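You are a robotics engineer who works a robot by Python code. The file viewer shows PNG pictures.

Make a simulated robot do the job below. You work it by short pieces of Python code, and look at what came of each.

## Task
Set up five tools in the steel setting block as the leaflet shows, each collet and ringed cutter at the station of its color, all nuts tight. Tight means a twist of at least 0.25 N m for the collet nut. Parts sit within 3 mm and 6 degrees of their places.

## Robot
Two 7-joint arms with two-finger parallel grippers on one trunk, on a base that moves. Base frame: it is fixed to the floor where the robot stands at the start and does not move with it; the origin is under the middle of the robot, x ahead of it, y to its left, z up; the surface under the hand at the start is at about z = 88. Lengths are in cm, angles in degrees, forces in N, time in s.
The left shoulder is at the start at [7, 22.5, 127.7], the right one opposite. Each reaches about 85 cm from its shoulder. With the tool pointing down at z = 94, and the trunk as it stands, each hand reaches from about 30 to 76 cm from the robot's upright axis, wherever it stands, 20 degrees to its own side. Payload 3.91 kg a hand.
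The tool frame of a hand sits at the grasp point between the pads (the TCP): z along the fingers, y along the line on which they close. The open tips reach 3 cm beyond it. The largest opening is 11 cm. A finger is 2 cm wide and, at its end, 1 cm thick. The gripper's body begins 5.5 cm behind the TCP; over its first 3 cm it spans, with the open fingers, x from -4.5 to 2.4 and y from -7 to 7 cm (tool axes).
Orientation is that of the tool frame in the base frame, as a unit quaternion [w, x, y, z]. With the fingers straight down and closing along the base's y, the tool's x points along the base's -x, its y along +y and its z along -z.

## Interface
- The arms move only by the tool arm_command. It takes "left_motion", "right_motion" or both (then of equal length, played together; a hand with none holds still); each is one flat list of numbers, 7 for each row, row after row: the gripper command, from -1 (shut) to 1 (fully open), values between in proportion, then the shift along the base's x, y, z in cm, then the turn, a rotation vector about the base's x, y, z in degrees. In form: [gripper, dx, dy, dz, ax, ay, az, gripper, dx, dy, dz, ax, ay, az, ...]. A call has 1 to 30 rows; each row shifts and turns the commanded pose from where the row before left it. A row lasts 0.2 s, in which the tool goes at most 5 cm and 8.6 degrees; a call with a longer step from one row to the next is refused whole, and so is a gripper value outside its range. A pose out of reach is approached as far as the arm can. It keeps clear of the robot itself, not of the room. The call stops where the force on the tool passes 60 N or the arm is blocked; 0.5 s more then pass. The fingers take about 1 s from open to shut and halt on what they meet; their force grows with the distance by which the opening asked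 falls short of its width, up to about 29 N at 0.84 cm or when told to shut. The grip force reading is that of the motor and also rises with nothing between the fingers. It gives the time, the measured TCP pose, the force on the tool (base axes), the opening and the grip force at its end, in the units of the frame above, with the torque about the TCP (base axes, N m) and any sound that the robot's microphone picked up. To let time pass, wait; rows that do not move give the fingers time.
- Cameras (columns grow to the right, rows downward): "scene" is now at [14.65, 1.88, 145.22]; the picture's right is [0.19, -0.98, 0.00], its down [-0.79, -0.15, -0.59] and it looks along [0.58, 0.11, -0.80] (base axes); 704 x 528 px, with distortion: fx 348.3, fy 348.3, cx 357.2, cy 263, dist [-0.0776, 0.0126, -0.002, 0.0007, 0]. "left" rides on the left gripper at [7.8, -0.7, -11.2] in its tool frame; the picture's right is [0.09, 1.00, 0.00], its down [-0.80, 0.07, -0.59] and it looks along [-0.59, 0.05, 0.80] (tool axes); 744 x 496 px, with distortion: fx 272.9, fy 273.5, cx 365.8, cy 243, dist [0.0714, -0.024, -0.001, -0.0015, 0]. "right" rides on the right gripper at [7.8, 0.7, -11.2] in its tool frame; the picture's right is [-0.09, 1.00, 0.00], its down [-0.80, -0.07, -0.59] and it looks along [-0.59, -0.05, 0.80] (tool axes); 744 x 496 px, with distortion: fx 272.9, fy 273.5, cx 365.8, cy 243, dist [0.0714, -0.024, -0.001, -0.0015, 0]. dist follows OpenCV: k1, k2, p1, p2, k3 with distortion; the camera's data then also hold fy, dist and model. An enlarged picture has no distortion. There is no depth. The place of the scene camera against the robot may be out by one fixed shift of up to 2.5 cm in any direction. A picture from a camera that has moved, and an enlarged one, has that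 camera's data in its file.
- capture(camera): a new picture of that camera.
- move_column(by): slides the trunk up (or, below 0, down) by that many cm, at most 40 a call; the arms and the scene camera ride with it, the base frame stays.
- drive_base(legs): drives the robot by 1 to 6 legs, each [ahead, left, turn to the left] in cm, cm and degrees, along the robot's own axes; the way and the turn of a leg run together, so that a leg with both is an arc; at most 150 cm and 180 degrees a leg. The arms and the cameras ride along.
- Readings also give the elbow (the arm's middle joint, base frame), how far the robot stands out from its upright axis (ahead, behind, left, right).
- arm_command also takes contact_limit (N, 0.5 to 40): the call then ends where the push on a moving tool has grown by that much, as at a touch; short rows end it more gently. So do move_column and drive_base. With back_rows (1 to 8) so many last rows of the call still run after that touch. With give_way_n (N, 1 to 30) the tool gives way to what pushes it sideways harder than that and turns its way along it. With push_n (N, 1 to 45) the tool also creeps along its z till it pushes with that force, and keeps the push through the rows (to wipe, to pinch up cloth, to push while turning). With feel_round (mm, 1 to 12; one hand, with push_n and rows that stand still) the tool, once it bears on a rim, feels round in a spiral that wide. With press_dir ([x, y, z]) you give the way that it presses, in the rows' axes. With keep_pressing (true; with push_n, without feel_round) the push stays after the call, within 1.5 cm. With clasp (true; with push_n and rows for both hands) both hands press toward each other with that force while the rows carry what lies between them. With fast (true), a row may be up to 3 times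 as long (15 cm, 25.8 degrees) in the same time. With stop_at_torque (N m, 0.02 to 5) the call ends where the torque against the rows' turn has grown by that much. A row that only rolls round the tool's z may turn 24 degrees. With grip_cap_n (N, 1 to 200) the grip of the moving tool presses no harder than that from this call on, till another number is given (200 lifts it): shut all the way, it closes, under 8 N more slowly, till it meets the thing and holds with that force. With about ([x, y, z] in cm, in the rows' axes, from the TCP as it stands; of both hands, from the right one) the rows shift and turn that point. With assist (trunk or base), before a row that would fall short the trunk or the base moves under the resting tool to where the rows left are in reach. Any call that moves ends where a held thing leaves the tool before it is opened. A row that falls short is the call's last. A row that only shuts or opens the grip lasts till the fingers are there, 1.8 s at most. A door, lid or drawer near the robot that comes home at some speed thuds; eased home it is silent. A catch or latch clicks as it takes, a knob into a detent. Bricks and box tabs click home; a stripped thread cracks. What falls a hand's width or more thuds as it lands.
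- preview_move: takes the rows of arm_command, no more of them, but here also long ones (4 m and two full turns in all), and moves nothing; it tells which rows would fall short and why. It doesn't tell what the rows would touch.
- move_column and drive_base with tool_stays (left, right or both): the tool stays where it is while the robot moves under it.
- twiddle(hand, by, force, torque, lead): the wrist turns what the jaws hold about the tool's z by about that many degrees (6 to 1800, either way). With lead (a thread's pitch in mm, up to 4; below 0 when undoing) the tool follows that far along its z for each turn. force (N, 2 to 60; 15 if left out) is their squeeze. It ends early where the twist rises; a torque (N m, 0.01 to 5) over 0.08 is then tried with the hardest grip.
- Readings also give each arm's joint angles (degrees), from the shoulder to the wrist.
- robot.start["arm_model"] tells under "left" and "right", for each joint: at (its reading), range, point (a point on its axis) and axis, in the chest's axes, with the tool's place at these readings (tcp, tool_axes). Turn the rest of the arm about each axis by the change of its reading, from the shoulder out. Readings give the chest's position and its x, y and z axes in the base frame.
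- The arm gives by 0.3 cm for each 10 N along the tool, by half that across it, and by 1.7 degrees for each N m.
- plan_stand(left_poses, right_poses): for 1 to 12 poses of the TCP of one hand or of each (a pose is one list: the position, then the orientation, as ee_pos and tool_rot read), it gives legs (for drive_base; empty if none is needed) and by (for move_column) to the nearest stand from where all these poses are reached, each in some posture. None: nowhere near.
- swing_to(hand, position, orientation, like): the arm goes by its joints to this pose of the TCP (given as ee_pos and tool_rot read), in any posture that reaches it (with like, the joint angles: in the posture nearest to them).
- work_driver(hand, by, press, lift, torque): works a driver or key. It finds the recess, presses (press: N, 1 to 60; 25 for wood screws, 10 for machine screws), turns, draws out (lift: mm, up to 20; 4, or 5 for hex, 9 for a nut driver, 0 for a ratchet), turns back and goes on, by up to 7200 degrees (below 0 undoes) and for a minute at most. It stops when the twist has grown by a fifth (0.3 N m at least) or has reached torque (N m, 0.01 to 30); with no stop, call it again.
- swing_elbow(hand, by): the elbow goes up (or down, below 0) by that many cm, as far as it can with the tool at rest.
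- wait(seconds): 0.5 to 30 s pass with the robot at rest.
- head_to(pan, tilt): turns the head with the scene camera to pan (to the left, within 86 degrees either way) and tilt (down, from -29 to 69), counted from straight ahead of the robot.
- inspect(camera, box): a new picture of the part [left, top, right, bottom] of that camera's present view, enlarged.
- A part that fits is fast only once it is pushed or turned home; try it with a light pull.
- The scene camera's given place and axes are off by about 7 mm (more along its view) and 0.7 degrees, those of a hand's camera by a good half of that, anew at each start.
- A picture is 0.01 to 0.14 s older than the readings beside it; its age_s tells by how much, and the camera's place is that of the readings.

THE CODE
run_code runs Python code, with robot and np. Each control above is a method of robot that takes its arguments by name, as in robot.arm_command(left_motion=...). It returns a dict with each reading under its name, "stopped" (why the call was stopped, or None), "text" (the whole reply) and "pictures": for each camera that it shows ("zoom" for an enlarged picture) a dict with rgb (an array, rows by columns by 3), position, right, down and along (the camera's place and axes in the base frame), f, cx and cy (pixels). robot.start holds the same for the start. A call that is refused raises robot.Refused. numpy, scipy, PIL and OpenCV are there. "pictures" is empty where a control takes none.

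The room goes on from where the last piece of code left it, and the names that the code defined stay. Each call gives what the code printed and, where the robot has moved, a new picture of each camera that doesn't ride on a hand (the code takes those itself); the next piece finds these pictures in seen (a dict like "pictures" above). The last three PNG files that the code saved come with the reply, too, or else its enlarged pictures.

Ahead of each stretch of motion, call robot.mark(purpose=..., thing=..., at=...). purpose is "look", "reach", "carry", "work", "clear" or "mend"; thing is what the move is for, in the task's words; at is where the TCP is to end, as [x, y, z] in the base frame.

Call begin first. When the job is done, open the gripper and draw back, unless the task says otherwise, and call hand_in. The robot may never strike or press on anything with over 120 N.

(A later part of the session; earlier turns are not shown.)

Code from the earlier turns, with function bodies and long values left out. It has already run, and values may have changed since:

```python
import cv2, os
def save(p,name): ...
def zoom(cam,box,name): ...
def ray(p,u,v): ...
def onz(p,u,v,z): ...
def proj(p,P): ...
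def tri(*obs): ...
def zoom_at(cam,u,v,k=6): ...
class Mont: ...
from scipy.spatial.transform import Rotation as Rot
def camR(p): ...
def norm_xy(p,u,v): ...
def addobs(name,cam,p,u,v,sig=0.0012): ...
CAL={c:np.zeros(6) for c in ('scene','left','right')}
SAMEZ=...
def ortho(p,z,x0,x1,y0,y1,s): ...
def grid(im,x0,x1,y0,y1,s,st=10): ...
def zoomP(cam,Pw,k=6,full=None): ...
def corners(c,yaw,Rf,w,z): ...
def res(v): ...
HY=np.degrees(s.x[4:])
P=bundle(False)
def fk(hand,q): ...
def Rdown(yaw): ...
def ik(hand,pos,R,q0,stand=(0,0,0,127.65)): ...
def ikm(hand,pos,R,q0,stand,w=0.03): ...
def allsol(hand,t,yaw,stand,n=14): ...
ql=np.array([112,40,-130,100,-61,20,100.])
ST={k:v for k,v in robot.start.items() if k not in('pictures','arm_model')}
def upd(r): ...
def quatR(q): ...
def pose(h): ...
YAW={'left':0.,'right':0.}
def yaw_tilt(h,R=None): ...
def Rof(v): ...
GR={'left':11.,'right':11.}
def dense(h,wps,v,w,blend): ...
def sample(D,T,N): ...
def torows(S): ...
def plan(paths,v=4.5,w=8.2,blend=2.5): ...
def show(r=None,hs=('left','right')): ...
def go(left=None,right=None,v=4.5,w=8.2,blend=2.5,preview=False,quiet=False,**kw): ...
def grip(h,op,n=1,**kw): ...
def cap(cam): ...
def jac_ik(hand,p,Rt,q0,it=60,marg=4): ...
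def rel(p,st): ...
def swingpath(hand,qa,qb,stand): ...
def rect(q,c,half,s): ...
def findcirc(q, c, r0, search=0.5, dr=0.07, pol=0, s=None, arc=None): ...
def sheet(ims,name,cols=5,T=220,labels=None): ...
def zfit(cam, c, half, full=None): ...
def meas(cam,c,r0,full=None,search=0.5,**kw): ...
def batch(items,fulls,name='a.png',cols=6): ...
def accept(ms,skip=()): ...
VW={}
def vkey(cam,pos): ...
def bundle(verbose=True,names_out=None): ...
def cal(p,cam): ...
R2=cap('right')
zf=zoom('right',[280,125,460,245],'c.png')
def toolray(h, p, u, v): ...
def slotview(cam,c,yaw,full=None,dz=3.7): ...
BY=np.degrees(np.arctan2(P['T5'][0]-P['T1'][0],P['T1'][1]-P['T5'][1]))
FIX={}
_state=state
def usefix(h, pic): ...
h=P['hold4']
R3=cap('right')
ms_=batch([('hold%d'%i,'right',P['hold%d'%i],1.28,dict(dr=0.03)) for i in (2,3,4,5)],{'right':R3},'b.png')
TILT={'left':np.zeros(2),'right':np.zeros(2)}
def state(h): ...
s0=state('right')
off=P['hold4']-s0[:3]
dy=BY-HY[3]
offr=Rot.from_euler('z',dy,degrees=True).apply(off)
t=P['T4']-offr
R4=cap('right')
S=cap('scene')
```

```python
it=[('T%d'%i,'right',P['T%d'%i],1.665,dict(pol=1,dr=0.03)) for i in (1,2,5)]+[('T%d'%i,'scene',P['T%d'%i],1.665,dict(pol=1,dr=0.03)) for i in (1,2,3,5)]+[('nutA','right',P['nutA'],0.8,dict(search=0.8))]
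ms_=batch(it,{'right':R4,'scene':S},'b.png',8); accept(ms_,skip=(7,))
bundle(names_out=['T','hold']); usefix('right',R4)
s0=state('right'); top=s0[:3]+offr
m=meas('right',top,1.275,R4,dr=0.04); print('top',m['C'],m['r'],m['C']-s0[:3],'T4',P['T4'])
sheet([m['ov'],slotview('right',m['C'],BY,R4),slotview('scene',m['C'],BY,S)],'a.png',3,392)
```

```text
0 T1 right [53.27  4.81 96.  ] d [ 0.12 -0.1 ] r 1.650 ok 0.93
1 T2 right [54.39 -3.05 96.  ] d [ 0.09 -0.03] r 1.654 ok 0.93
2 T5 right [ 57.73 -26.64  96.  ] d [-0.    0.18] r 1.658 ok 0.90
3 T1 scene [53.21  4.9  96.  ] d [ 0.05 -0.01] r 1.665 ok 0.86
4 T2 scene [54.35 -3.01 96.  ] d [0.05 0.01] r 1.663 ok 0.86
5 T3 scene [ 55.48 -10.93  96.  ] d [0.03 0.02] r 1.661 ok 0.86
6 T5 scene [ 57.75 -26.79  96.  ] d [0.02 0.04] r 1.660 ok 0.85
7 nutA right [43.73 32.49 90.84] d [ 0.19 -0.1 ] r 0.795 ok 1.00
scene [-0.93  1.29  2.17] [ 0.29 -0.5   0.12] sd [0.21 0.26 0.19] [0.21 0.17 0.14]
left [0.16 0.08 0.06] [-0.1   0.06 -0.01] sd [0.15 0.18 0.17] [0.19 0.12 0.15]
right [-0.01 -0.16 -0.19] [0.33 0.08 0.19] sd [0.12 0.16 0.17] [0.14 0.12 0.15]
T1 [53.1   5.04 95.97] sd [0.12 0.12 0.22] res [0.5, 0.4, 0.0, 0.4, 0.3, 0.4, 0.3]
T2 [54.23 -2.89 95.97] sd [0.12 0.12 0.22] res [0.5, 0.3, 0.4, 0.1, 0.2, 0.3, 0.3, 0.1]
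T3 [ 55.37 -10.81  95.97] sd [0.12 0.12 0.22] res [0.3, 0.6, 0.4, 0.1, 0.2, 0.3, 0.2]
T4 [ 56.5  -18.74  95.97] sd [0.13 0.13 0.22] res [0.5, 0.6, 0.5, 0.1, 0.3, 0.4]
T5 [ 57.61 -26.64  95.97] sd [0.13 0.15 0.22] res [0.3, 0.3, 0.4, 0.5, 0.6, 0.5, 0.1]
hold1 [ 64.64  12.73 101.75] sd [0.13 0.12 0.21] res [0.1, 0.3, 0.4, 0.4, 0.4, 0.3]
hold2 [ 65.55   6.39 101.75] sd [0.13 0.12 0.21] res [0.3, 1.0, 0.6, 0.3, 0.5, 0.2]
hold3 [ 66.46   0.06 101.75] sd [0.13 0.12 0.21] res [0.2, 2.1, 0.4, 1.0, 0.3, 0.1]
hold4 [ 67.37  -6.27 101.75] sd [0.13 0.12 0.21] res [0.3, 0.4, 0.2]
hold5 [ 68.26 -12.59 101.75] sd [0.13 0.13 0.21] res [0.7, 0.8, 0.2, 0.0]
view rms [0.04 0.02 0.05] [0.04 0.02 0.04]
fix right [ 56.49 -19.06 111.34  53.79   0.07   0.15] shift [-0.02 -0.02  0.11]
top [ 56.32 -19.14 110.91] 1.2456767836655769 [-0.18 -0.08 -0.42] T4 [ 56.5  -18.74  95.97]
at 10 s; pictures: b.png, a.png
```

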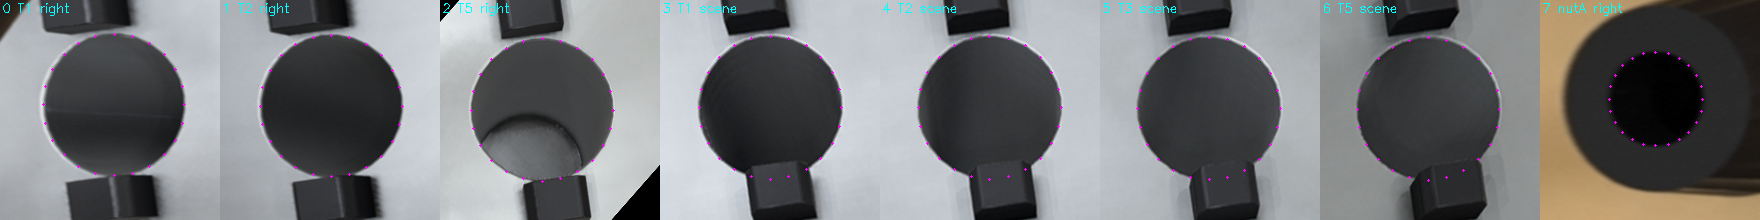

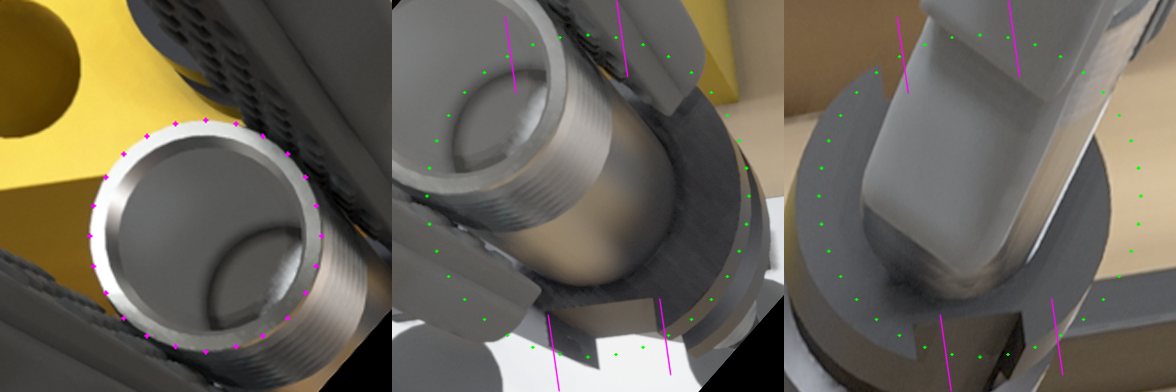

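```python
def depthfix(m,r):
    return m['pos']+(m['C']-m['pos'])*r/m['r']
top=depthfix(m,1.273); off=top-s0[:3]; print(top,off)
t=P['T4']-off; t[1]-=0.04
zs=101.75-off[2]
go(right=[dict(p=[t[0],t[1],108.5],yaw=54.0,v=3),dict(p=[t[0],t[1],zs+1.3],v=3)],blend=1)
R5=cap('right'); S=cap('scene')
save(zoomP('scene',P['T4']+[0,0,1],6,S),'a.png'); save(zoomP('right',P['T4']+[0,0,1],4,R5),'b.png')
```

```text
[ 56.43 -19.01 110.67] [-0.06  0.06 -0.67]
right p [ 56.69 -18.74 103.39] yaw 54.4 tilt [0.04 0.12] F [-0.2 -0.3 -5.9] M [-0.03  0.07  0.03] open 2.65 gf 28.9 q [ 122.   24. -128.  104.  -60.   23.  112.]
t 11.7 stopped None ["right joints allow a turn about the tool's z of: [70.0, -290.0]"]
at 12 s; pictures: scene, a.png, b.png
```

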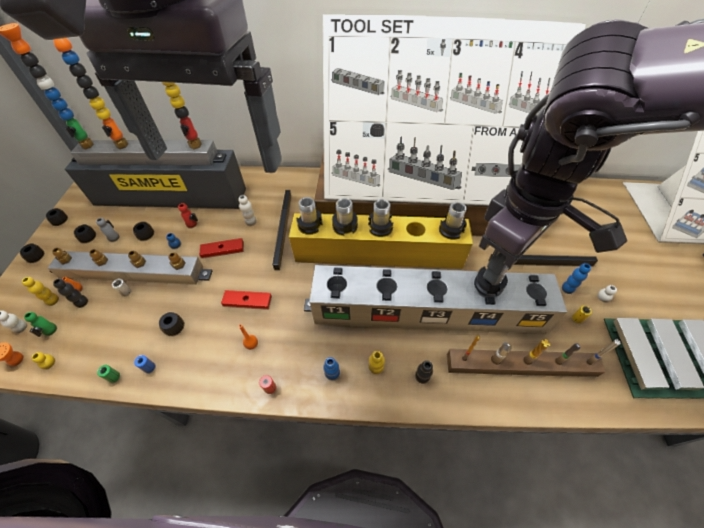

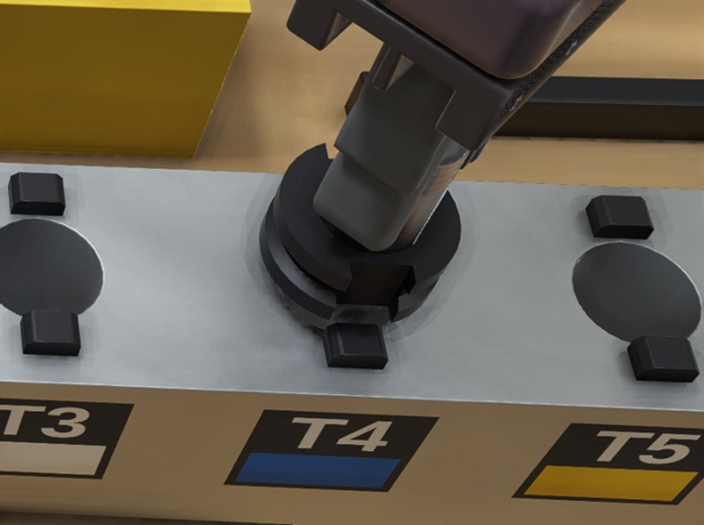

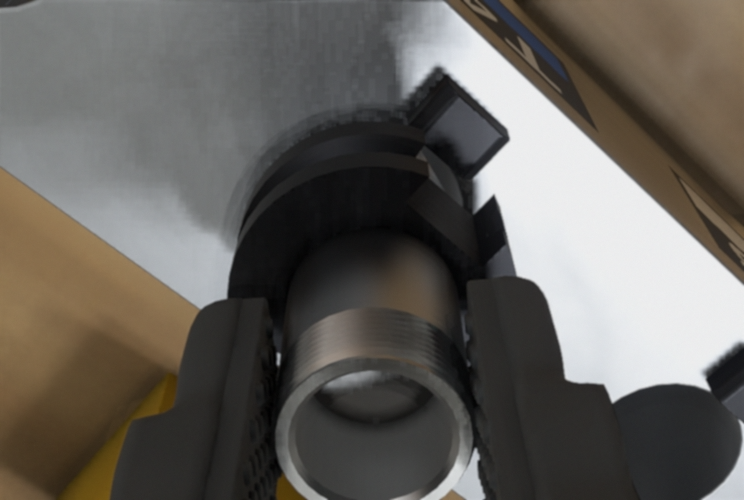

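```python
def dmove(h,d=(0,0,0),yaw=0,n=1,g=None,rot=None,quiet=False,**kw):
    g0=GR[h]; g=g0 if g is None else g; rows=[]
    for i in range(n):
        gi=g0+(g-g0)*(i+1)/n
        rows+=[float(np.clip(gi/5.5-1,-1,1)),*[float(x)/n for x in d],*([0,0,yaw/n] if rot is None else [float(x)/n for x in rot])]
    r=upd(robot.arm_command(**{h+'_motion':rows},**kw)); GR[h]=g; YAW[h]=_state(h)[3]
    if not quiet: show(r,[h])
    return r
r=dmove('right',(0,0,-1.8),n=6,contact_limit=12)
R6=cap('right'); S=cap('scene')
save(zoomP('scene',P['T4']+[0,0,1],6,S),'a.png'); save(zoomP('right',P['T4']+[0,0,1],4,R6),'b.png')
```

```text
right p [ 56.66 -18.87 102.2 ] yaw 54.4 tilt [-0.15  0.18] F [-2.6 -1.5 -3.8] M [-0.06  0.11  0.03] open 2.65 gf 28.2 q [ 120.   24. -127.  103.  -61.   21.  111.]
t 13.7 stopped stopped in row 6 (right hand): the force on the tool changed by as much as was asked; the commanded pose now lies on the row's line, as far along as the tool got ["right joints allow a turn about the tool's z of: [70.0, -290.0]", "stopped in row 6 (right hand): the force on the tool changed by as much as was asked; the commanded pose now lies on the row's line, as far along as the tool got"]
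at 14 s; pictures: scene, a.png, b.png
```

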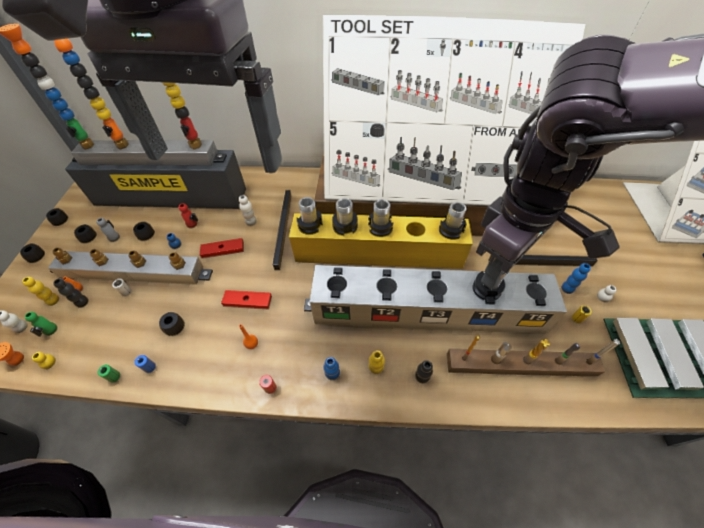

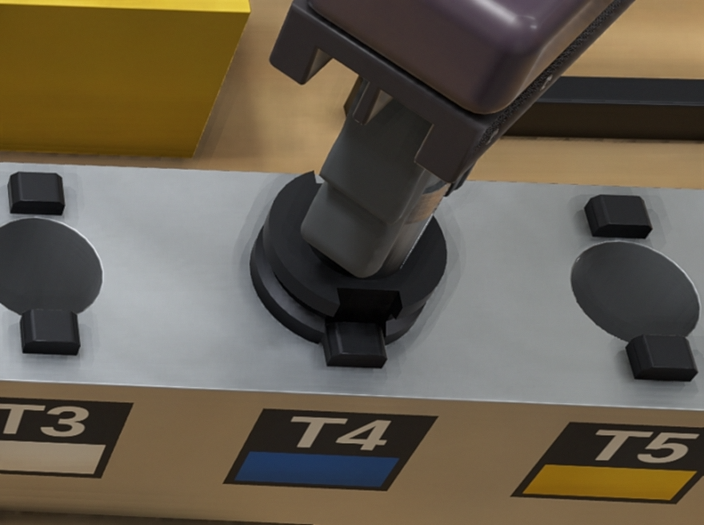

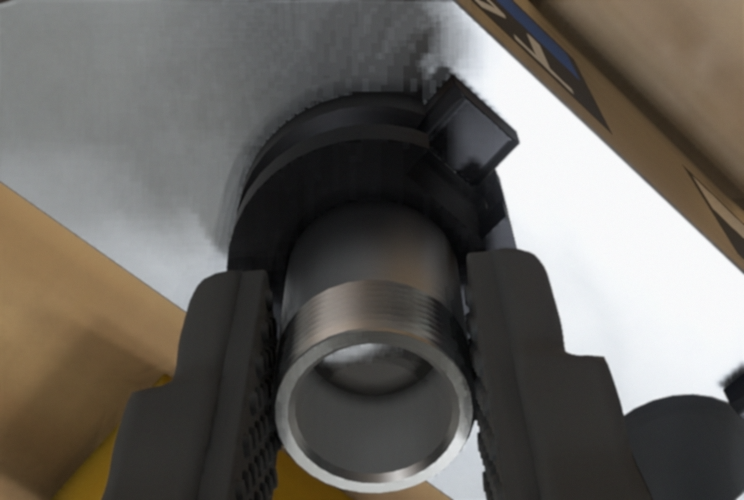

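```python
robot.mark(purpose='clear',thing='tool holder at T4',at=[56.6,-18.8,106.5])
grip('right',4.8)
s0=state('right'); h=P['hold5']
robot.mark(purpose='reach',thing='tool holder 5 in the yellow rack',at=[h[0],h[1],102.0])
go(right=[dict(p=s0[:3]+[0,0,5.5],b=1.5),dict(p=[h[0],h[1],107.0],yaw=76)])
R7=cap('right'); S=cap('scene'); save(R7,'a.png')
it=[('hold%d'%i,'right',P['hold%d'%i],1.275,dict(dr=0.03)) for i in (3,5)]+[('top4','right',np.r_[P['T4'][:2],101.7],1.275,dict(dr=0.03)),('top4','scene',np.r_[P['T4'][:2],101.7],1.275,dict(dr=0.03))]+[('T%d'%i,'right',P['T%d'%i],1.66,dict(pol=1,dr=0.03)) for i in (2,3)]+[('T%d'%i,'scene',P['T%d'%i],1.66,dict(pol=1,dr=0.03)) for i in (1,3,5)]
ms_=batch(it,{'right':R7,'scene':S},'b.png',5)
```

```text
right p [ 56.66 -18.76 102.33] yaw 54.3 tilt [-0.14  0.08] F [ 0.6 -0.8  0.9] M [-0.03 -0.01  0.  ] open 4.74 gf 0.1 q [ 120.   24. -127.  103.  -61.   21.  111.]
t 15.1 stopped None ['left_mean force: [0.09, 0.07, 0.07]', 'right_mean force: [-0.63, -0.11, -2.24]', "right joints allow a turn about the tool's z of: [70.0, -290.0]"]
right p [ 68.33 -12.59 106.93] yaw 75.9 tilt [0.11 0.08] F [-0.4  0.  -0.6] M [ 0.01  0.02 -0.01] open 4.74 gf 0.0 q [ 116.    2. -130.   64.  -65.   40.   76.]
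t 16.6 stopped None ["right joints allow a turn about the tool's z of: [100.0, -260.0]"]
0 hold3 right [ 65.96   0.54 101.75] d [-0.49  0.48] r 1.307 ok 0.66
1 hold5 right [ 68.33 -12.78 101.75] d [ 0.06 -0.18] r 1.276 ok 1.00
2 top4 right [ 56.62 -18.85 101.7 ] d [ 0.11 -0.11] r 1.287 ok 0.37
3 top4 scene [ 56.58 -18.82 101.7 ] d [ 0.07 -0.08] r 1.282 ok 0.96
4 T2 right [54.36 -3.03 95.97] d [ 0.13 -0.14] r 1.662 ok 0.89
5 T3 right [ 55.49 -10.94  95.97] d [ 0.12 -0.13] r 1.666 ok 0.88
6 T1 scene [53.1   4.94 95.97] d [ 0.  -0.1] r 1.666 ok 0.86
7 T3 scene [ 55.34 -10.9   95.97] d [-0.03 -0.08] r 1.662 ok 0.86
8 T5 scene [ 57.59 -26.73  95.97] d [-0.03 -0.09] r 1.657 ok 0.83
at 17 s; pictures: scene, a.png, b.png
```

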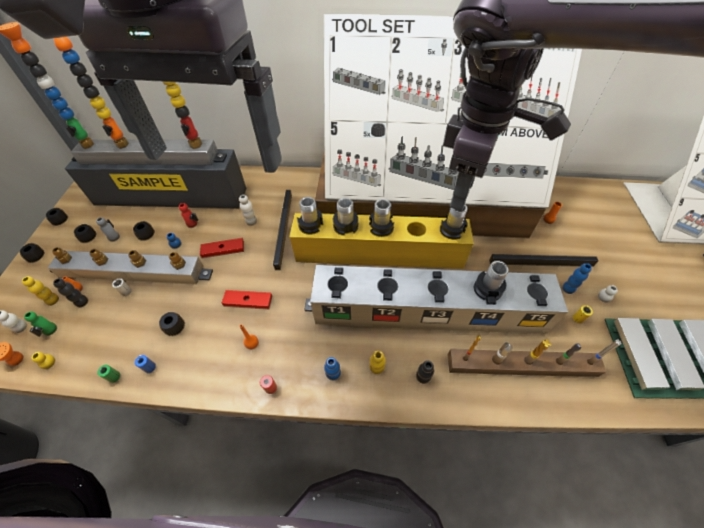

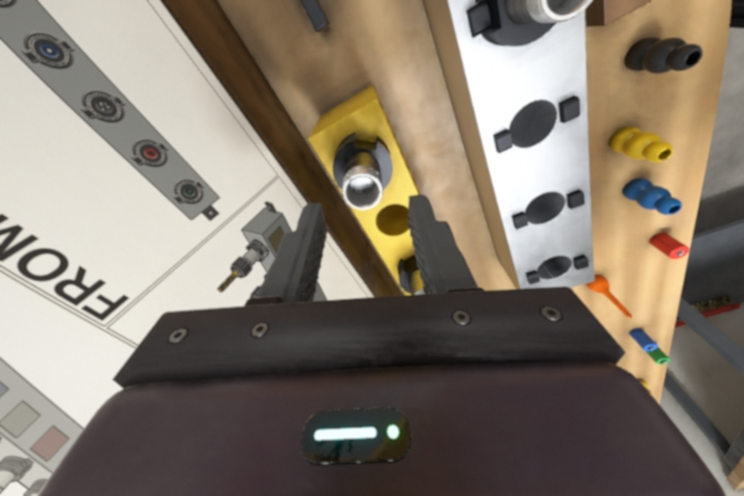

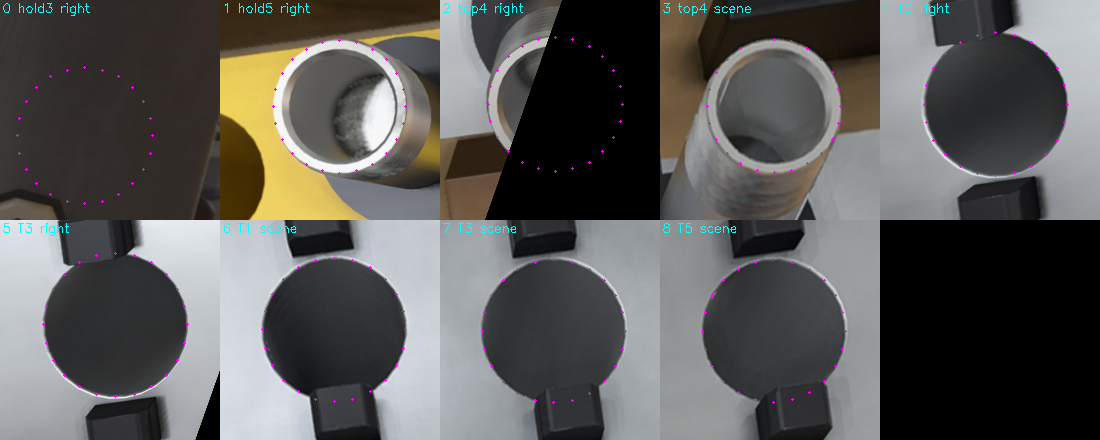

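```python
accept(ms_,skip=(0,2,3)); bundle(False); print(CAL['right'][:3],np.degrees(CAL['right'][3:])); usefix('right',R7)
BY=np.degrees(np.arctan2(P['T5'][0]-P['T1'][0],P['T1'][1]-P['T5'][1]))
sheet([slotview('right',P['hold5'],HY[4],R7)],'c.png',1,392)
def pick_holder(hand,i,dy,j):
    h=P['hold%d'%i]; s=state(hand)
    go(**{hand:[dict(p=[h[0],h[1],105.8]),dict(p=[h[0],h[1],h[2]+0.15],v=2.5)]},blend=0.5,quiet=True)
    grip(hand,0); s0=state(hand); T=P['T%d'%j]
    assert 2.4<ST[hand+'_opening']<2.9
    robot.mark(purpose='carry',thing='tool holder to station T%d'%j,at=[T[0],T[1],102.2])
    go(**{hand:[dict(p=s0[:3]+[0,0,2.0],v=2.0,b=0.5),dict(p=s0[:3]+[0,0,10.0],b=1.8),dict(p=[T[0],T[1],110.8],yaw=s[3]+dy)]})
pick_holder('right',5,BY-HY[4],5)
R8=cap('right'); S=cap('scene'); save(R8,'a.png')
```

```text
[-0.03 -0.09 -0.15] [0.39 0.08 0.17]
fix right [ 68.3  -12.55 106.97  75.99   0.28   0.22] shift [-0.03  0.04  0.04]
right p [ 68.25 -12.59 101.75] yaw 75.8 tilt [0.07 0.06] F [ 1.1 -0.8  1.1] M [-0.01 -0.11  0.01] open 2.63 gf 28.9 q [ 109.    2. -128.   64.  -64.   33.   77.]
t 19.1 stopped None ['left_mean force: [-0.08, 0.02, -0.2]', 'right_mean force: [0.47, -0.24, -0.28]', "right joints allow a turn about the tool's z of: [110.0, -260.0]"]
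right p [ 57.71 -26.96 110.85] yaw 20.4 tilt [-0.03 -0.1 ] F [-0.9  0.  -6. ] M [ 0.    0.01 -0.02] open 2.63 gf 28.3 q [ 127.   38. -122.  103.  -76.   26.  130.]
t 21.8 stopped None ["right joints allow a turn about the tool's z of: [40.0, -310.0]"]
at 22 s; pictures: scene, c.png, a.png
```

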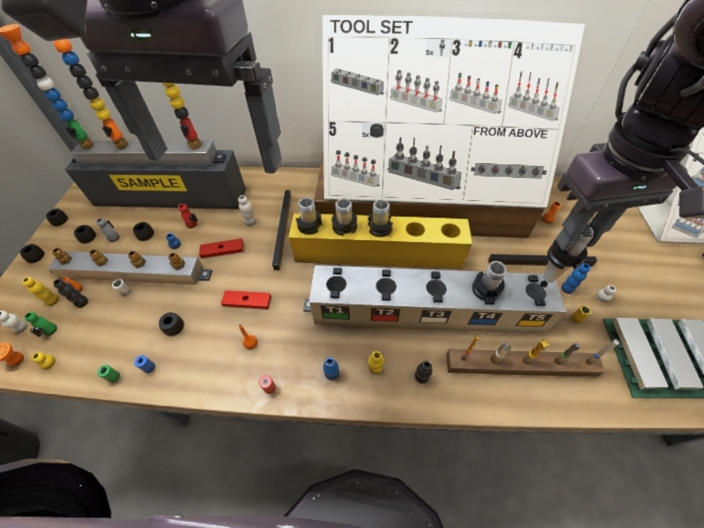

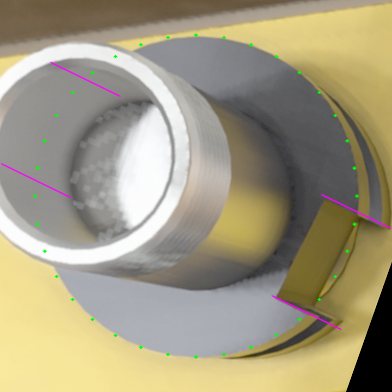

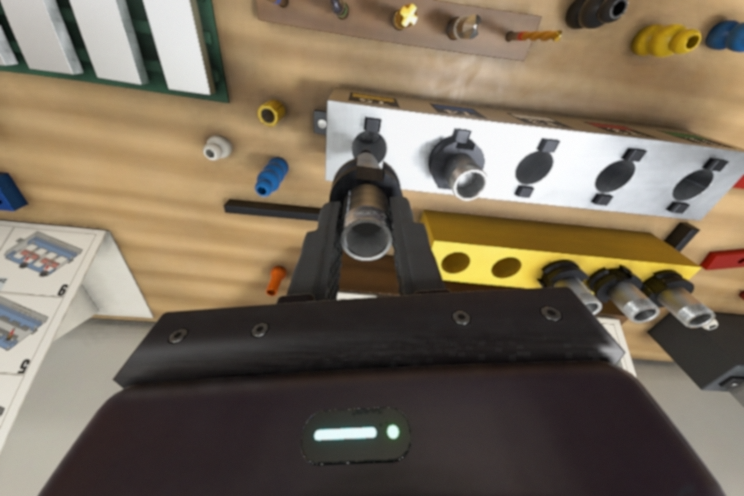

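```python
zoom('scene',[448,35,566,123],'a.png'); zoom('scene',[380,118,498,206],'b.png')
P['top4']=np.r_[P['T4'][:2],101.8]; P['yelcol']=np.array([58.6,-36.9,91.55])
it=[('T%d'%i,'right',P['T%d'%i],1.665,dict(pol=1,dr=0.03)) for i in (1,2,3)]+[('T%d'%i,'scene',P['T%d'%i],1.665,dict(pol=1,dr=0.03)) for i in (1,3)]+[('top4',c,P['top4'],1.275,dict(dr=0.03)) for c in ('right','scene')]+[('yelcol',c,P['yelcol'],0.95,dict(dr=0.08,search=0.7)) for c in ('right','scene')]
ms_=batch(it,{'right':R8,'scene':S},'c.png',5)
```

```text
0 T1 right [53.26  5.39 95.89] d [0.09 0.34] r 1.672 ok 0.93
1 T2 right [54.39 -2.59 95.89] d [0.08 0.29] r 1.673 ok 0.91
2 T3 right [ 55.52 -10.55  95.89] d [0.07 0.27] r 1.678 ok 0.90
3 T1 scene [53.21  5.07 95.89] d [0.03 0.02] r 1.668 ok 0.86
4 T3 scene [ 55.46 -10.79  95.89] d [0.02 0.03] r 1.664 ok 0.86
5 top4 right [ 56.65 -18.55 101.8 ] d [0.07 0.22] r 1.273 ok 0.85
6 top4 scene [ 56.58 -18.66 101.8 ] d [-0.01  0.1 ] r 1.277 ok 0.97
7 yelcol right [ 58.64 -36.74  91.55] d [0.04 0.16] r 0.993 ok 0.95
8 yelcol scene [ 58.52 -36.93  91.55] d [-0.08 -0.03] r 0.994 ok 0.97
at 22 s; pictures: a.png, b.png, c.png
```

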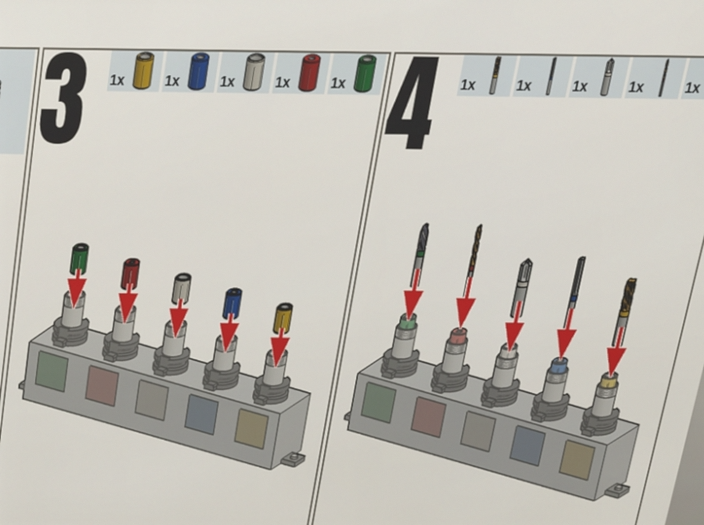

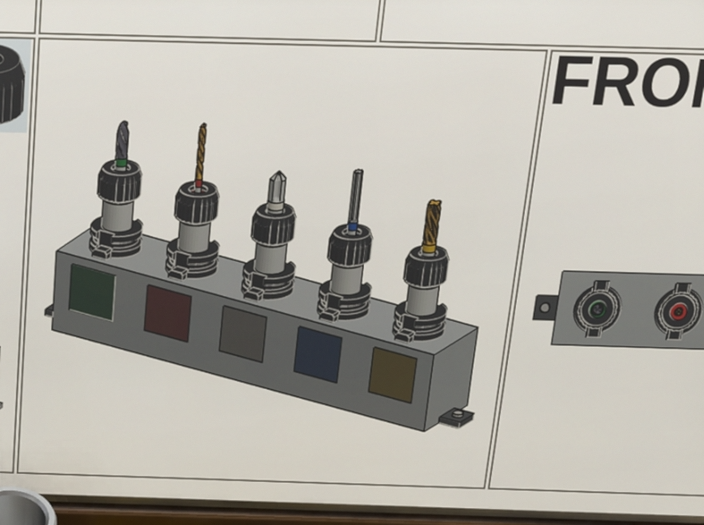

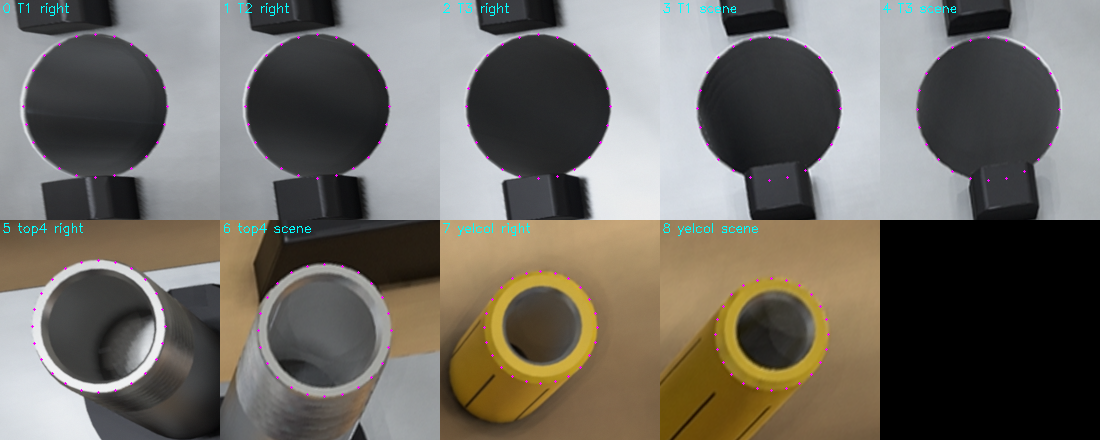

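```python
accept(ms_); SAMEZ.append(['top%d'%i for i in range(1,6)]); bundle(False); print(P['T5'],P['top4'],P['yelcol'])
def held_holder(hand,pic,S):
    s0=state(hand); m=meas(hand,s0[:3]-[0,0,0.35],1.275,pic,dr=0.04); top=depthfix(m,1.273); off=top-s0[:3]; print('top',top,'off',off)
    sheet([m['ov'],slotview(hand,top,BY,pic),slotview('scene',top,BY,S)],'a.png',3,392); return off
usefix('right',R8); off=held_holder('right',R8,S)
```

```text
[ 57.73 -26.62  95.95] [ 56.64 -18.68 101.75] [ 58.6  -36.86  91.6 ]
fix right [ 57.67 -27.07 110.81  20.4   -0.16  -0.21] shift [-0.04 -0.11 -0.04]
top [ 57.62 -26.88 110.77] off [-0.05  0.19 -0.03]
at 22 s; pictures: a.png
```

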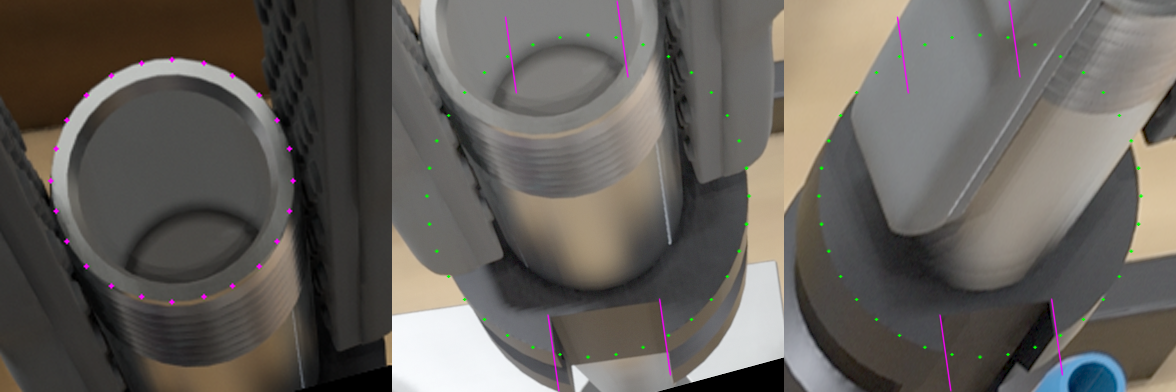

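```python
print(CAL['right'][:3],np.degrees(CAL['right'][3:]))
def seat_holder(hand,j,off,dyaw=0):
    T=P['T%d'%j]; t=T-off; zs=101.75-off[2]; s=state(hand)
    go(**{hand:[dict(p=[t[0],t[1],108.3],yaw=s[3]+dyaw,v=3),dict(p=[t[0],t[1],zs+1.2],v=3)]},blend=1)
    F=np.array(ST[hand+'_force'])
    if np.hypot(F[0],F[1])>5 or F[2]>-2: print('unexpected force'); return
    r=dmove(hand,(0,0,-1.9),n=6,contact_limit=12)
    S=cap('scene'); save(zoomP('scene',T+[0,0,1],6,S),'a.png'); save(zoomP(hand,T+[0,0,1],4),'b.png'); print('expected z',zs)
seat_holder('right',5,off)
```

```text
[-0.04 -0.07 -0.13] [0.39 0.09 0.15]
right p [ 57.82 -26.61 102.89] yaw 20.1 tilt [-0.04 -0.05] F [ 0.4 -0.2 -6.6] M [ 0.    0.01 -0.01] open 2.63 gf 29.2 q [ 118.   37. -126.  103.  -68.   18.  132.]
t 23.8 stopped None ["right joints allow a turn about the tool's z of: [40.0, -310.0]"]
right p [ 57.88 -26.65 101.63] yaw 20.1 tilt [-0.08 -0.06] F [-0.3 -2.8 -2.9] M [-0.06 -0.02 -0.04] open 2.63 gf 28.8 q [ 117.   36. -126.  102.  -67.   17.  132.]
t 25.7 stopped stopped in row 6 (right hand): the force on the tool changed by as much as was asked; the commanded pose now lies on the row's line, as far along as the tool got ["right joints allow a turn about the tool's z of: [40.0, -310.0]", "stopped in row 6 (right hand): the force on the tool changed by as much as was asked; the commanded pose now lies on the row's line, as far along as the tool got"]
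expected z 101.78467907900874
at 26 s; pictures: scene, a.png, b.png
```

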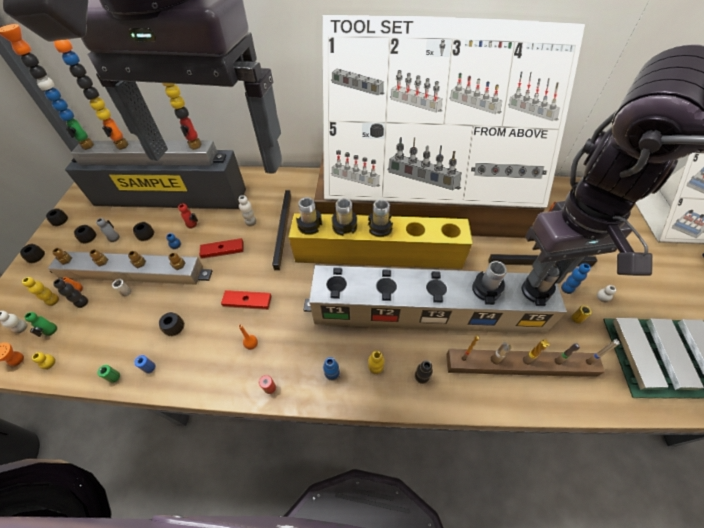

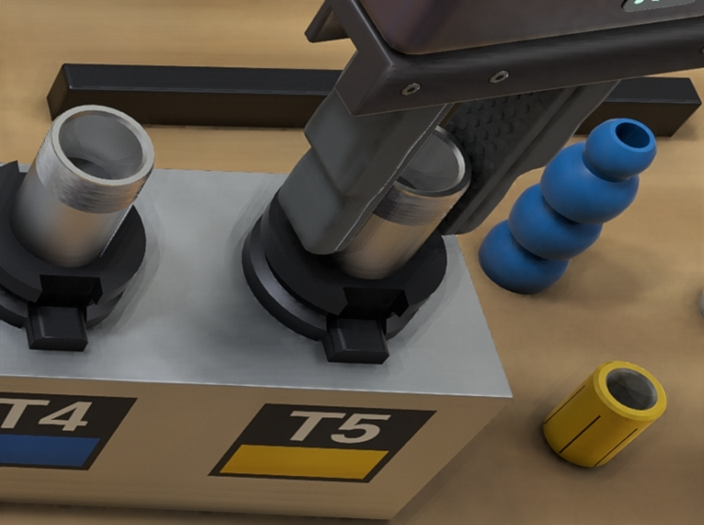

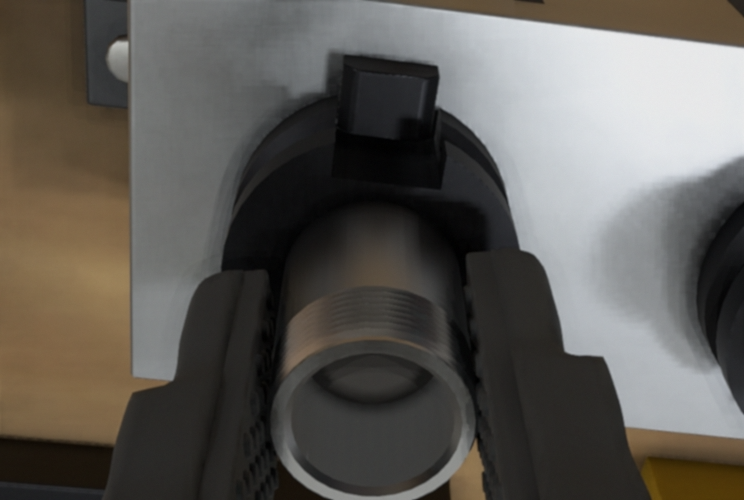

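```python
robot.mark(purpose='clear',thing='tool holder at T5',at=[58.6,-36.9,107])
grip('right',4.4)
s0=state('right'); c=P['yelcol']
go(right=[dict(p=s0[:3]+[0,0,6.5],b=2),dict(p=[c[0],c[1],107.0],yaw=15,g=4.0)])
stn=(*ST['robot x, y, heading'],127.65)
for t,yaw in (((66.5,0.1,112),-100),((66.5,0.1,102),-100),((55.45,-10.8,102),-18),((55.45,-10.8,111),-18),((65.6,6.4,102),-30),((54.3,-2.9,102),-50),((64.7,12.7,102),-20),((53.2,5,102),-90)):
    q,e=ikm('left',t,Rdown(yaw),ql,stn); print(t,yaw,np.round(q),round(e,2))
q,e=ikm('left',(66.5,0.1,112),Rdown(-100),ql,stn); swingpath('left',np.array(ST['left_joint angles']),q,stn); qsw=q
```

```text
right p [ 57.86 -26.54 101.67] yaw 20.1 tilt [-0.09 -0.02] F [ 0.4 -0.5  0.1] M [ 0.01  0.01 -0.01] open 4.44 gf 0.1 q [ 117.   36. -126.  102.  -67.   17.  132.]
t 26.7 stopped None ['left_mean force: [0.07, -0.02, -0.04]', 'right_mean force: [-0.39, -0.65, -0.72]', "right joints allow a turn about the tool's z of: [40.0, -310.0]"]
right p [ 58.61 -36.93 107.  ] yaw 14.9 tilt [ 0.05 -0.04] F [1.  0.7 0.6] M [0.01 0.06 0.01] open 4.05 gf 0.0 q [ 126.   48. -130.   99.  -75.   21.  120.]
t 28.2 stopped None ["right joints allow a turn about the tool's z of: [50.0, -290.0]"]
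(66.5, 0.1, 112) -100 [ 123.    5. -131.   70.  -67.   44.   52.] 0.0
(66.5, 0.1, 102) -100 [ 109.    8. -125.   69.  -66.   29.   51.] 0.0
(55.45, -10.8, 102) -18 [ 110.    2. -114.   86.  -68.   21.  156.] 0.0
(55.45, -10.8, 111) -18 [ 124.    2. -115.   87.  -68.   35.  157.] 0.0
(65.6, 6.4, 102) -30 [ 110.   19. -124.   76.  -68.   25.  117.] 0.0
(54.3, -2.9, 102) -50 [ 114.   15. -119.  100.  -64.   19.  123.] 0.0
(64.7, 12.7, 102) -20 [ 111.   28. -124.   81.  -69.   22.  121.] 0.0
(53.2, 5, 102) -90 [ 117.   29. -122.  109.  -65.   16.   77.] 0.0
   [ 47.  14. 125.] tilt 0 elbow [ 23.  33. 151.]
   [ 49.  24. 128.] tilt 19 elbow [ 16.  39. 146.]
   [ 50.  29. 125.] tilt 38 elbow [ 14.  44. 137.]
   [ 53.  28. 119.] tilt 54 elbow [ 17.  45. 129.]
   [ 57.  19. 114.] tilt 63 elbow [ 24.  43. 123.]
   [ 59.   8. 112.] tilt 63 elbow [ 33.  39. 123.]
   [ 59.  -1. 110.] tilt 51 elbow [ 40.  33. 128.]
   [ 60.  -4. 108.] tilt 29 elbow [ 43.  25. 135.]
   [ 66.  -0. 112.] tilt 0 elbow [ 41.  16. 143.]
at 28 s; pictures: scene
```

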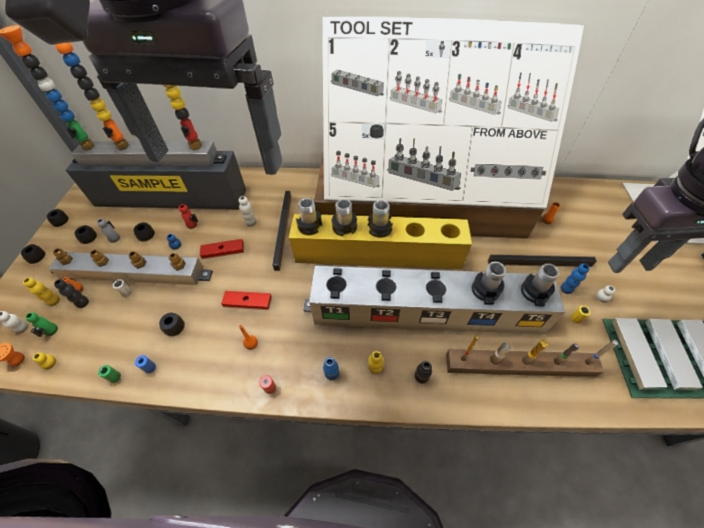

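```python
tgt=np.array([65.0,1.0,115.5]); q,e=ikm('left',tgt,Rdown(-105),ql,stn); print(np.round(q),e)
cp=np.array([[sx,sy,3] for sx in(-1,1) for sy in (-6.5,6.5)]+[[x,y,z] for x in(-4.5,2.4) for y in(-7.5,7.5) for z in (-5.5,-11)]+[[10,y,-11] for y in (-2.5,2.5)])
qa=np.array(ST['left_joint angles']); lo=[]
for t in np.linspace(0,1,21):
    tp,Rq,pts=fk('left',qa+(q-qa)*t); W=tp+[stn[0]+.35,stn[1],127.65]+cp@Rq.T; lo.append((W[:,2].min(),W[:,0].max()))
lo=np.array(lo); print(lo[:,0].min(),lo[:,1].max())
if lo[:,0].min()>105.5 and lo[:,1].max()<77:
    robot.mark(purpose='reach',thing='tool holder 3 in the yellow rack',at=[66.5,0.1,102])
    qq=Rot.from_matrix(Rdown(-105)).as_quat()
    r=upd(robot.swing_to(hand='left',position=[float(x) for x in tgt],orientation=[float(qq[3]),*map(float,qq[:3])],like=[float(x) for x in q])); YAW['left']=-105; show(r)
    L2=cap('left'); S=cap('scene'); save(L2,'a.png')
```

```text
[ 130.    7. -132.   75.  -67.   47.   48.] 0.004323356416075611
107.01294199323907 72.87832093952643
left p [ 65.04   1.07 115.53] yaw -105.0 tilt [ 0.06 -0.01] F [-1.  -0.3  0.1] M [-0.03 -0.02 -0.01] open 11.0 gf 0.0 q [ 129.    9. -128.   76.  -71.   44.   46.]
right p [ 58.58 -37.04 106.91] yaw 14.9 tilt [ 0.05 -0.04] F [ 1.  -0.5  0.1] M [ 0.   -0.01  0.  ] open 4.05 gf 0.0 q [ 127.   48. -131.   99.  -75.   21.  120.]
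t 34.4 stopped None []
at 34 s; pictures: scene, a.png
```

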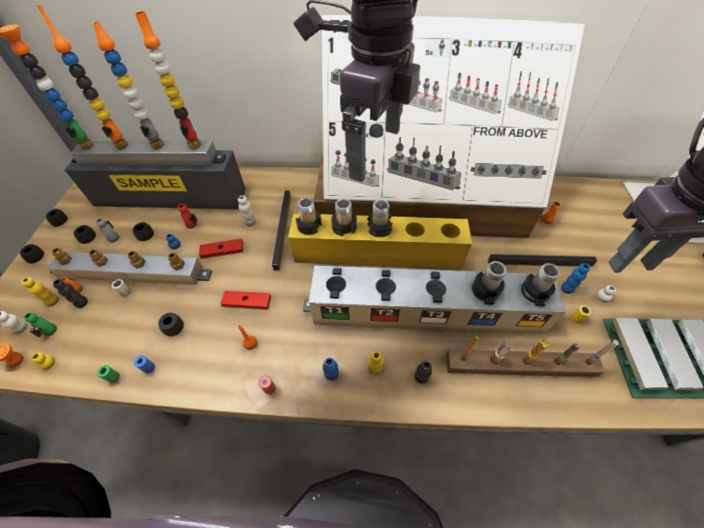

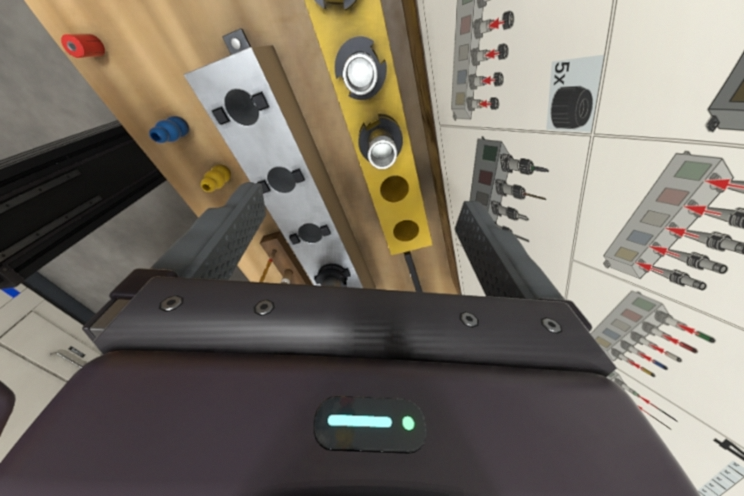

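```python
P['top5']=np.r_[P['T5'][:2],101.75]
it=[('T%d'%i,'left',P['T%d'%i],1.665,dict(pol=1,dr=0.03)) for i in (1,2,3)]+[('hold%d'%i,'left',P['hold%d'%i],1.275,dict(dr=0.03)) for i in (2,3)]+[('T%d'%i,'scene',P['T%d'%i],1.665,dict(pol=1,dr=0.03)) for i in (1,2,3)]+[('top%d'%i,'scene',P['top%d'%i],1.275,dict(dr=0.03)) for i in (4,5)]
ms_=batch(it,{'left':L2,'scene':S},'b.png',5); accept(ms_); bundle(names_out=['T','hold','top'])
sheet([slotview('left',P['hold%d'%(i+1)],HY[i],L2) for i in (1,2)],'a.png',2,392)
```

```text
0 T1 left [53.19  4.67 95.95] d [-0.01 -0.38] r 1.670 ok 0.87
1 T2 left [54.31 -3.27 95.95] d [-0.02 -0.4 ] r 1.670 ok 0.87
2 T3 left [ 55.44 -11.23  95.95] d [-0.03 -0.44] r 1.670 ok 0.87
3 hold2 left [ 65.63   6.06 101.72] d [-0.02 -0.35] r 1.282 ok 0.92
4 hold3 left [ 66.54  -0.3  101.72] d [-0.02 -0.38] r 1.283 ok 0.97
5 T1 scene [53.21  5.04 95.95] d [ 0.01 -0.01] r 1.667 ok 0.86
6 T2 scene [54.35 -2.87 95.95] d [0.02 0.  ] r 1.665 ok 0.86
7 T3 scene [ 55.47 -10.79  95.95] d [0. 0.] r 1.660 ok 0.86
8 top4 scene [ 56.66 -18.69 101.75] d [ 0.02 -0.01] r 1.279 ok 0.98
9 top5 scene [ 57.78 -26.59 101.75] d [0.05 0.03] r 1.279 ok 0.91
scene [-0.81  1.35  2.16] [ 0.33 -0.55  0.02] sd [0.16 0.23 0.17] [0.19 0.15 0.12]
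left [ 0.08 -0.    0.04] [-0.09  0.07 -0.11] sd [0.09 0.14 0.16] [0.14 0.11 0.13]
right [-0.09 -0.13 -0.21] [0.38 0.08 0.08] sd [0.08 0.13 0.16] [0.12 0.11 0.12]
T1 [53.13  4.95 95.95] sd [0.07 0.06 0.2 ] res [0.1, 0.6, 0.5, 0.4, 0.2, 0.2, 0.2, 0.1, 0.2, 0.1]
T2 [54.27 -2.97 95.95] sd [0.06 0.06 0.2 ] res [0.4, 0.0, 0.3, 0.4, 0.3, 0.1, 0.4, 0.1, 0.2, 0.1]
T3 [ 55.41 -10.9   95.95] sd [0.07 0.07 0.2 ] res [0.1, 0.2, 0.3, 0.1, 0.3, 0.1, 0.6, 0.2, 0.3, 0.1]
T4 [ 56.57 -18.83  95.95] sd [0.08 0.08 0.2 ] res [0.5, 0.6, 0.6, 0.1, 0.3, 0.5]
T5 [ 57.69 -26.74  95.95] sd [0.09 0.09 0.2 ] res [0.3, 0.3, 0.4, 0.6, 0.8, 0.6, 0.1, 0.1]
hold1 [ 64.64  12.68 101.73] sd [0.08 0.07 0.2 ] res [0.1, 0.3, 0.4, 0.4, 0.4, 0.3]
hold2 [ 65.56   6.34 101.73] sd [0.07 0.07 0.2 ] res [0.2, 1.0, 0.6, 0.3, 0.5, 0.1, 0.1]
hold3 [ 66.48  -0.   101.73] sd [0.07 0.06 0.2 ] res [0.2, 2.0, 0.3, 1.0, 0.3, 0.1, 0.3]
hold4 [ 67.41  -6.34 101.73] sd [0.07 0.07 0.2 ] res [0.4, 0.5, 0.3]
hold5 [ 68.32 -12.69 101.73] sd [0.07 0.08 0.2 ] res [1.0, 0.6, 0.2, 0.0, 0.3]
top4 [ 56.58 -18.78 101.77] sd [0.08 0.08 0.21] res [0.2, 0.3, 0.1]
top5 [ 57.71 -26.69 101.77] sd [0.14 0.12 0.21] res [0.0]
view rms [0.04 0.04 0.04] [0.05 0.02 0.03]
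at 34 s; pictures: b.png, a.png
```

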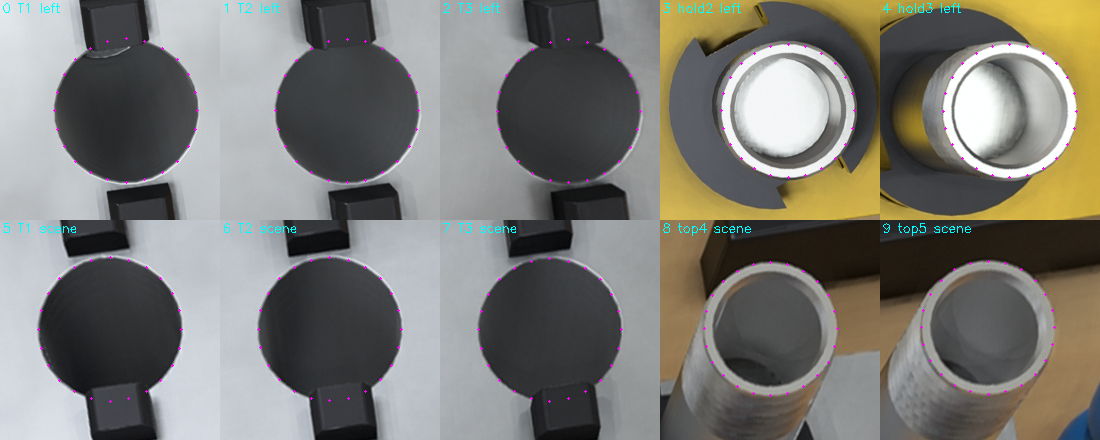

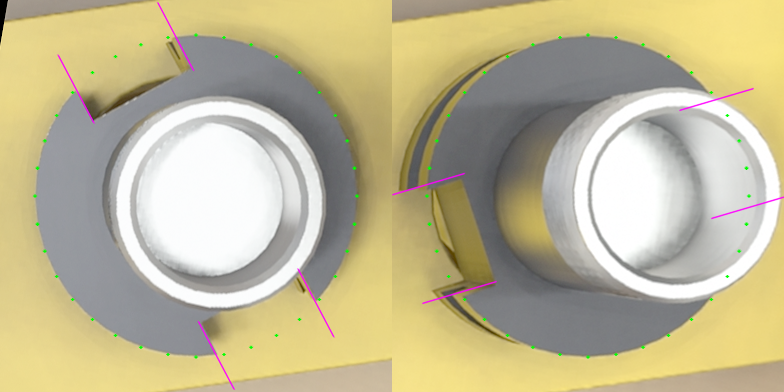

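```python
usefix('left',L2); h=P['hold3']; T=P['T3']
go(left=[dict(p=[h[0],h[1],107],g=4.8),dict(p=[h[0],h[1],102]),dict(p=[h[0],h[1],111.5]),dict(p=[T[0],T[1],111],yaw=-23),dict(p=[T[0],T[1],102])],preview=True)
go(left=[dict(p=[h[0],h[1],106.8],g=4.8)])
L3=cap('left')
it=[('T%d'%i,'left',P['T%d'%i],1.665,dict(pol=1,dr=0.03)) for i in (1,2)]+[('hold%d'%i,'left',P['hold%d'%i],1.275,dict(dr=0.03)) for i in (2,3)]
ms_=batch(it,{'left':L3},'b.png',5); zf=zoom('left',[280,125,460,245],'c.png')
```

```text
fix left [  65.04    1.16  115.5  -104.97    0.24   -0.02] shift [-0.    0.09 -0.03]
17 rows; every row is in reach
left p [ 66.42  -0.08 106.78] yaw -104.8 tilt [0.04 0.09] F [-1.1  0.2 -0.2] M [ 0.   -0.01  0.  ] open 4.78 gf 0.1 q [ 118.    7. -129.   74.  -64.   37.   50.]
t 35.5 stopped None ["left joints allow a turn about the tool's z of: [230.0, -130.0]"]
0 T1 left [53.34  5.04 95.95] d [0.21 0.09] r 1.653 ok 0.87
1 T2 left [54.47 -2.82 95.95] d [0.2  0.15] r 1.648 ok 0.85
2 hold2 left [ 65.66   6.42 101.73] d [0.1  0.09] r 1.267 ok 1.00
3 hold3 left [ 66.56   0.13 101.73] d [0.08 0.13] r 1.266 ok 1.00
at 36 s; pictures: scene, b.png, c.png
```

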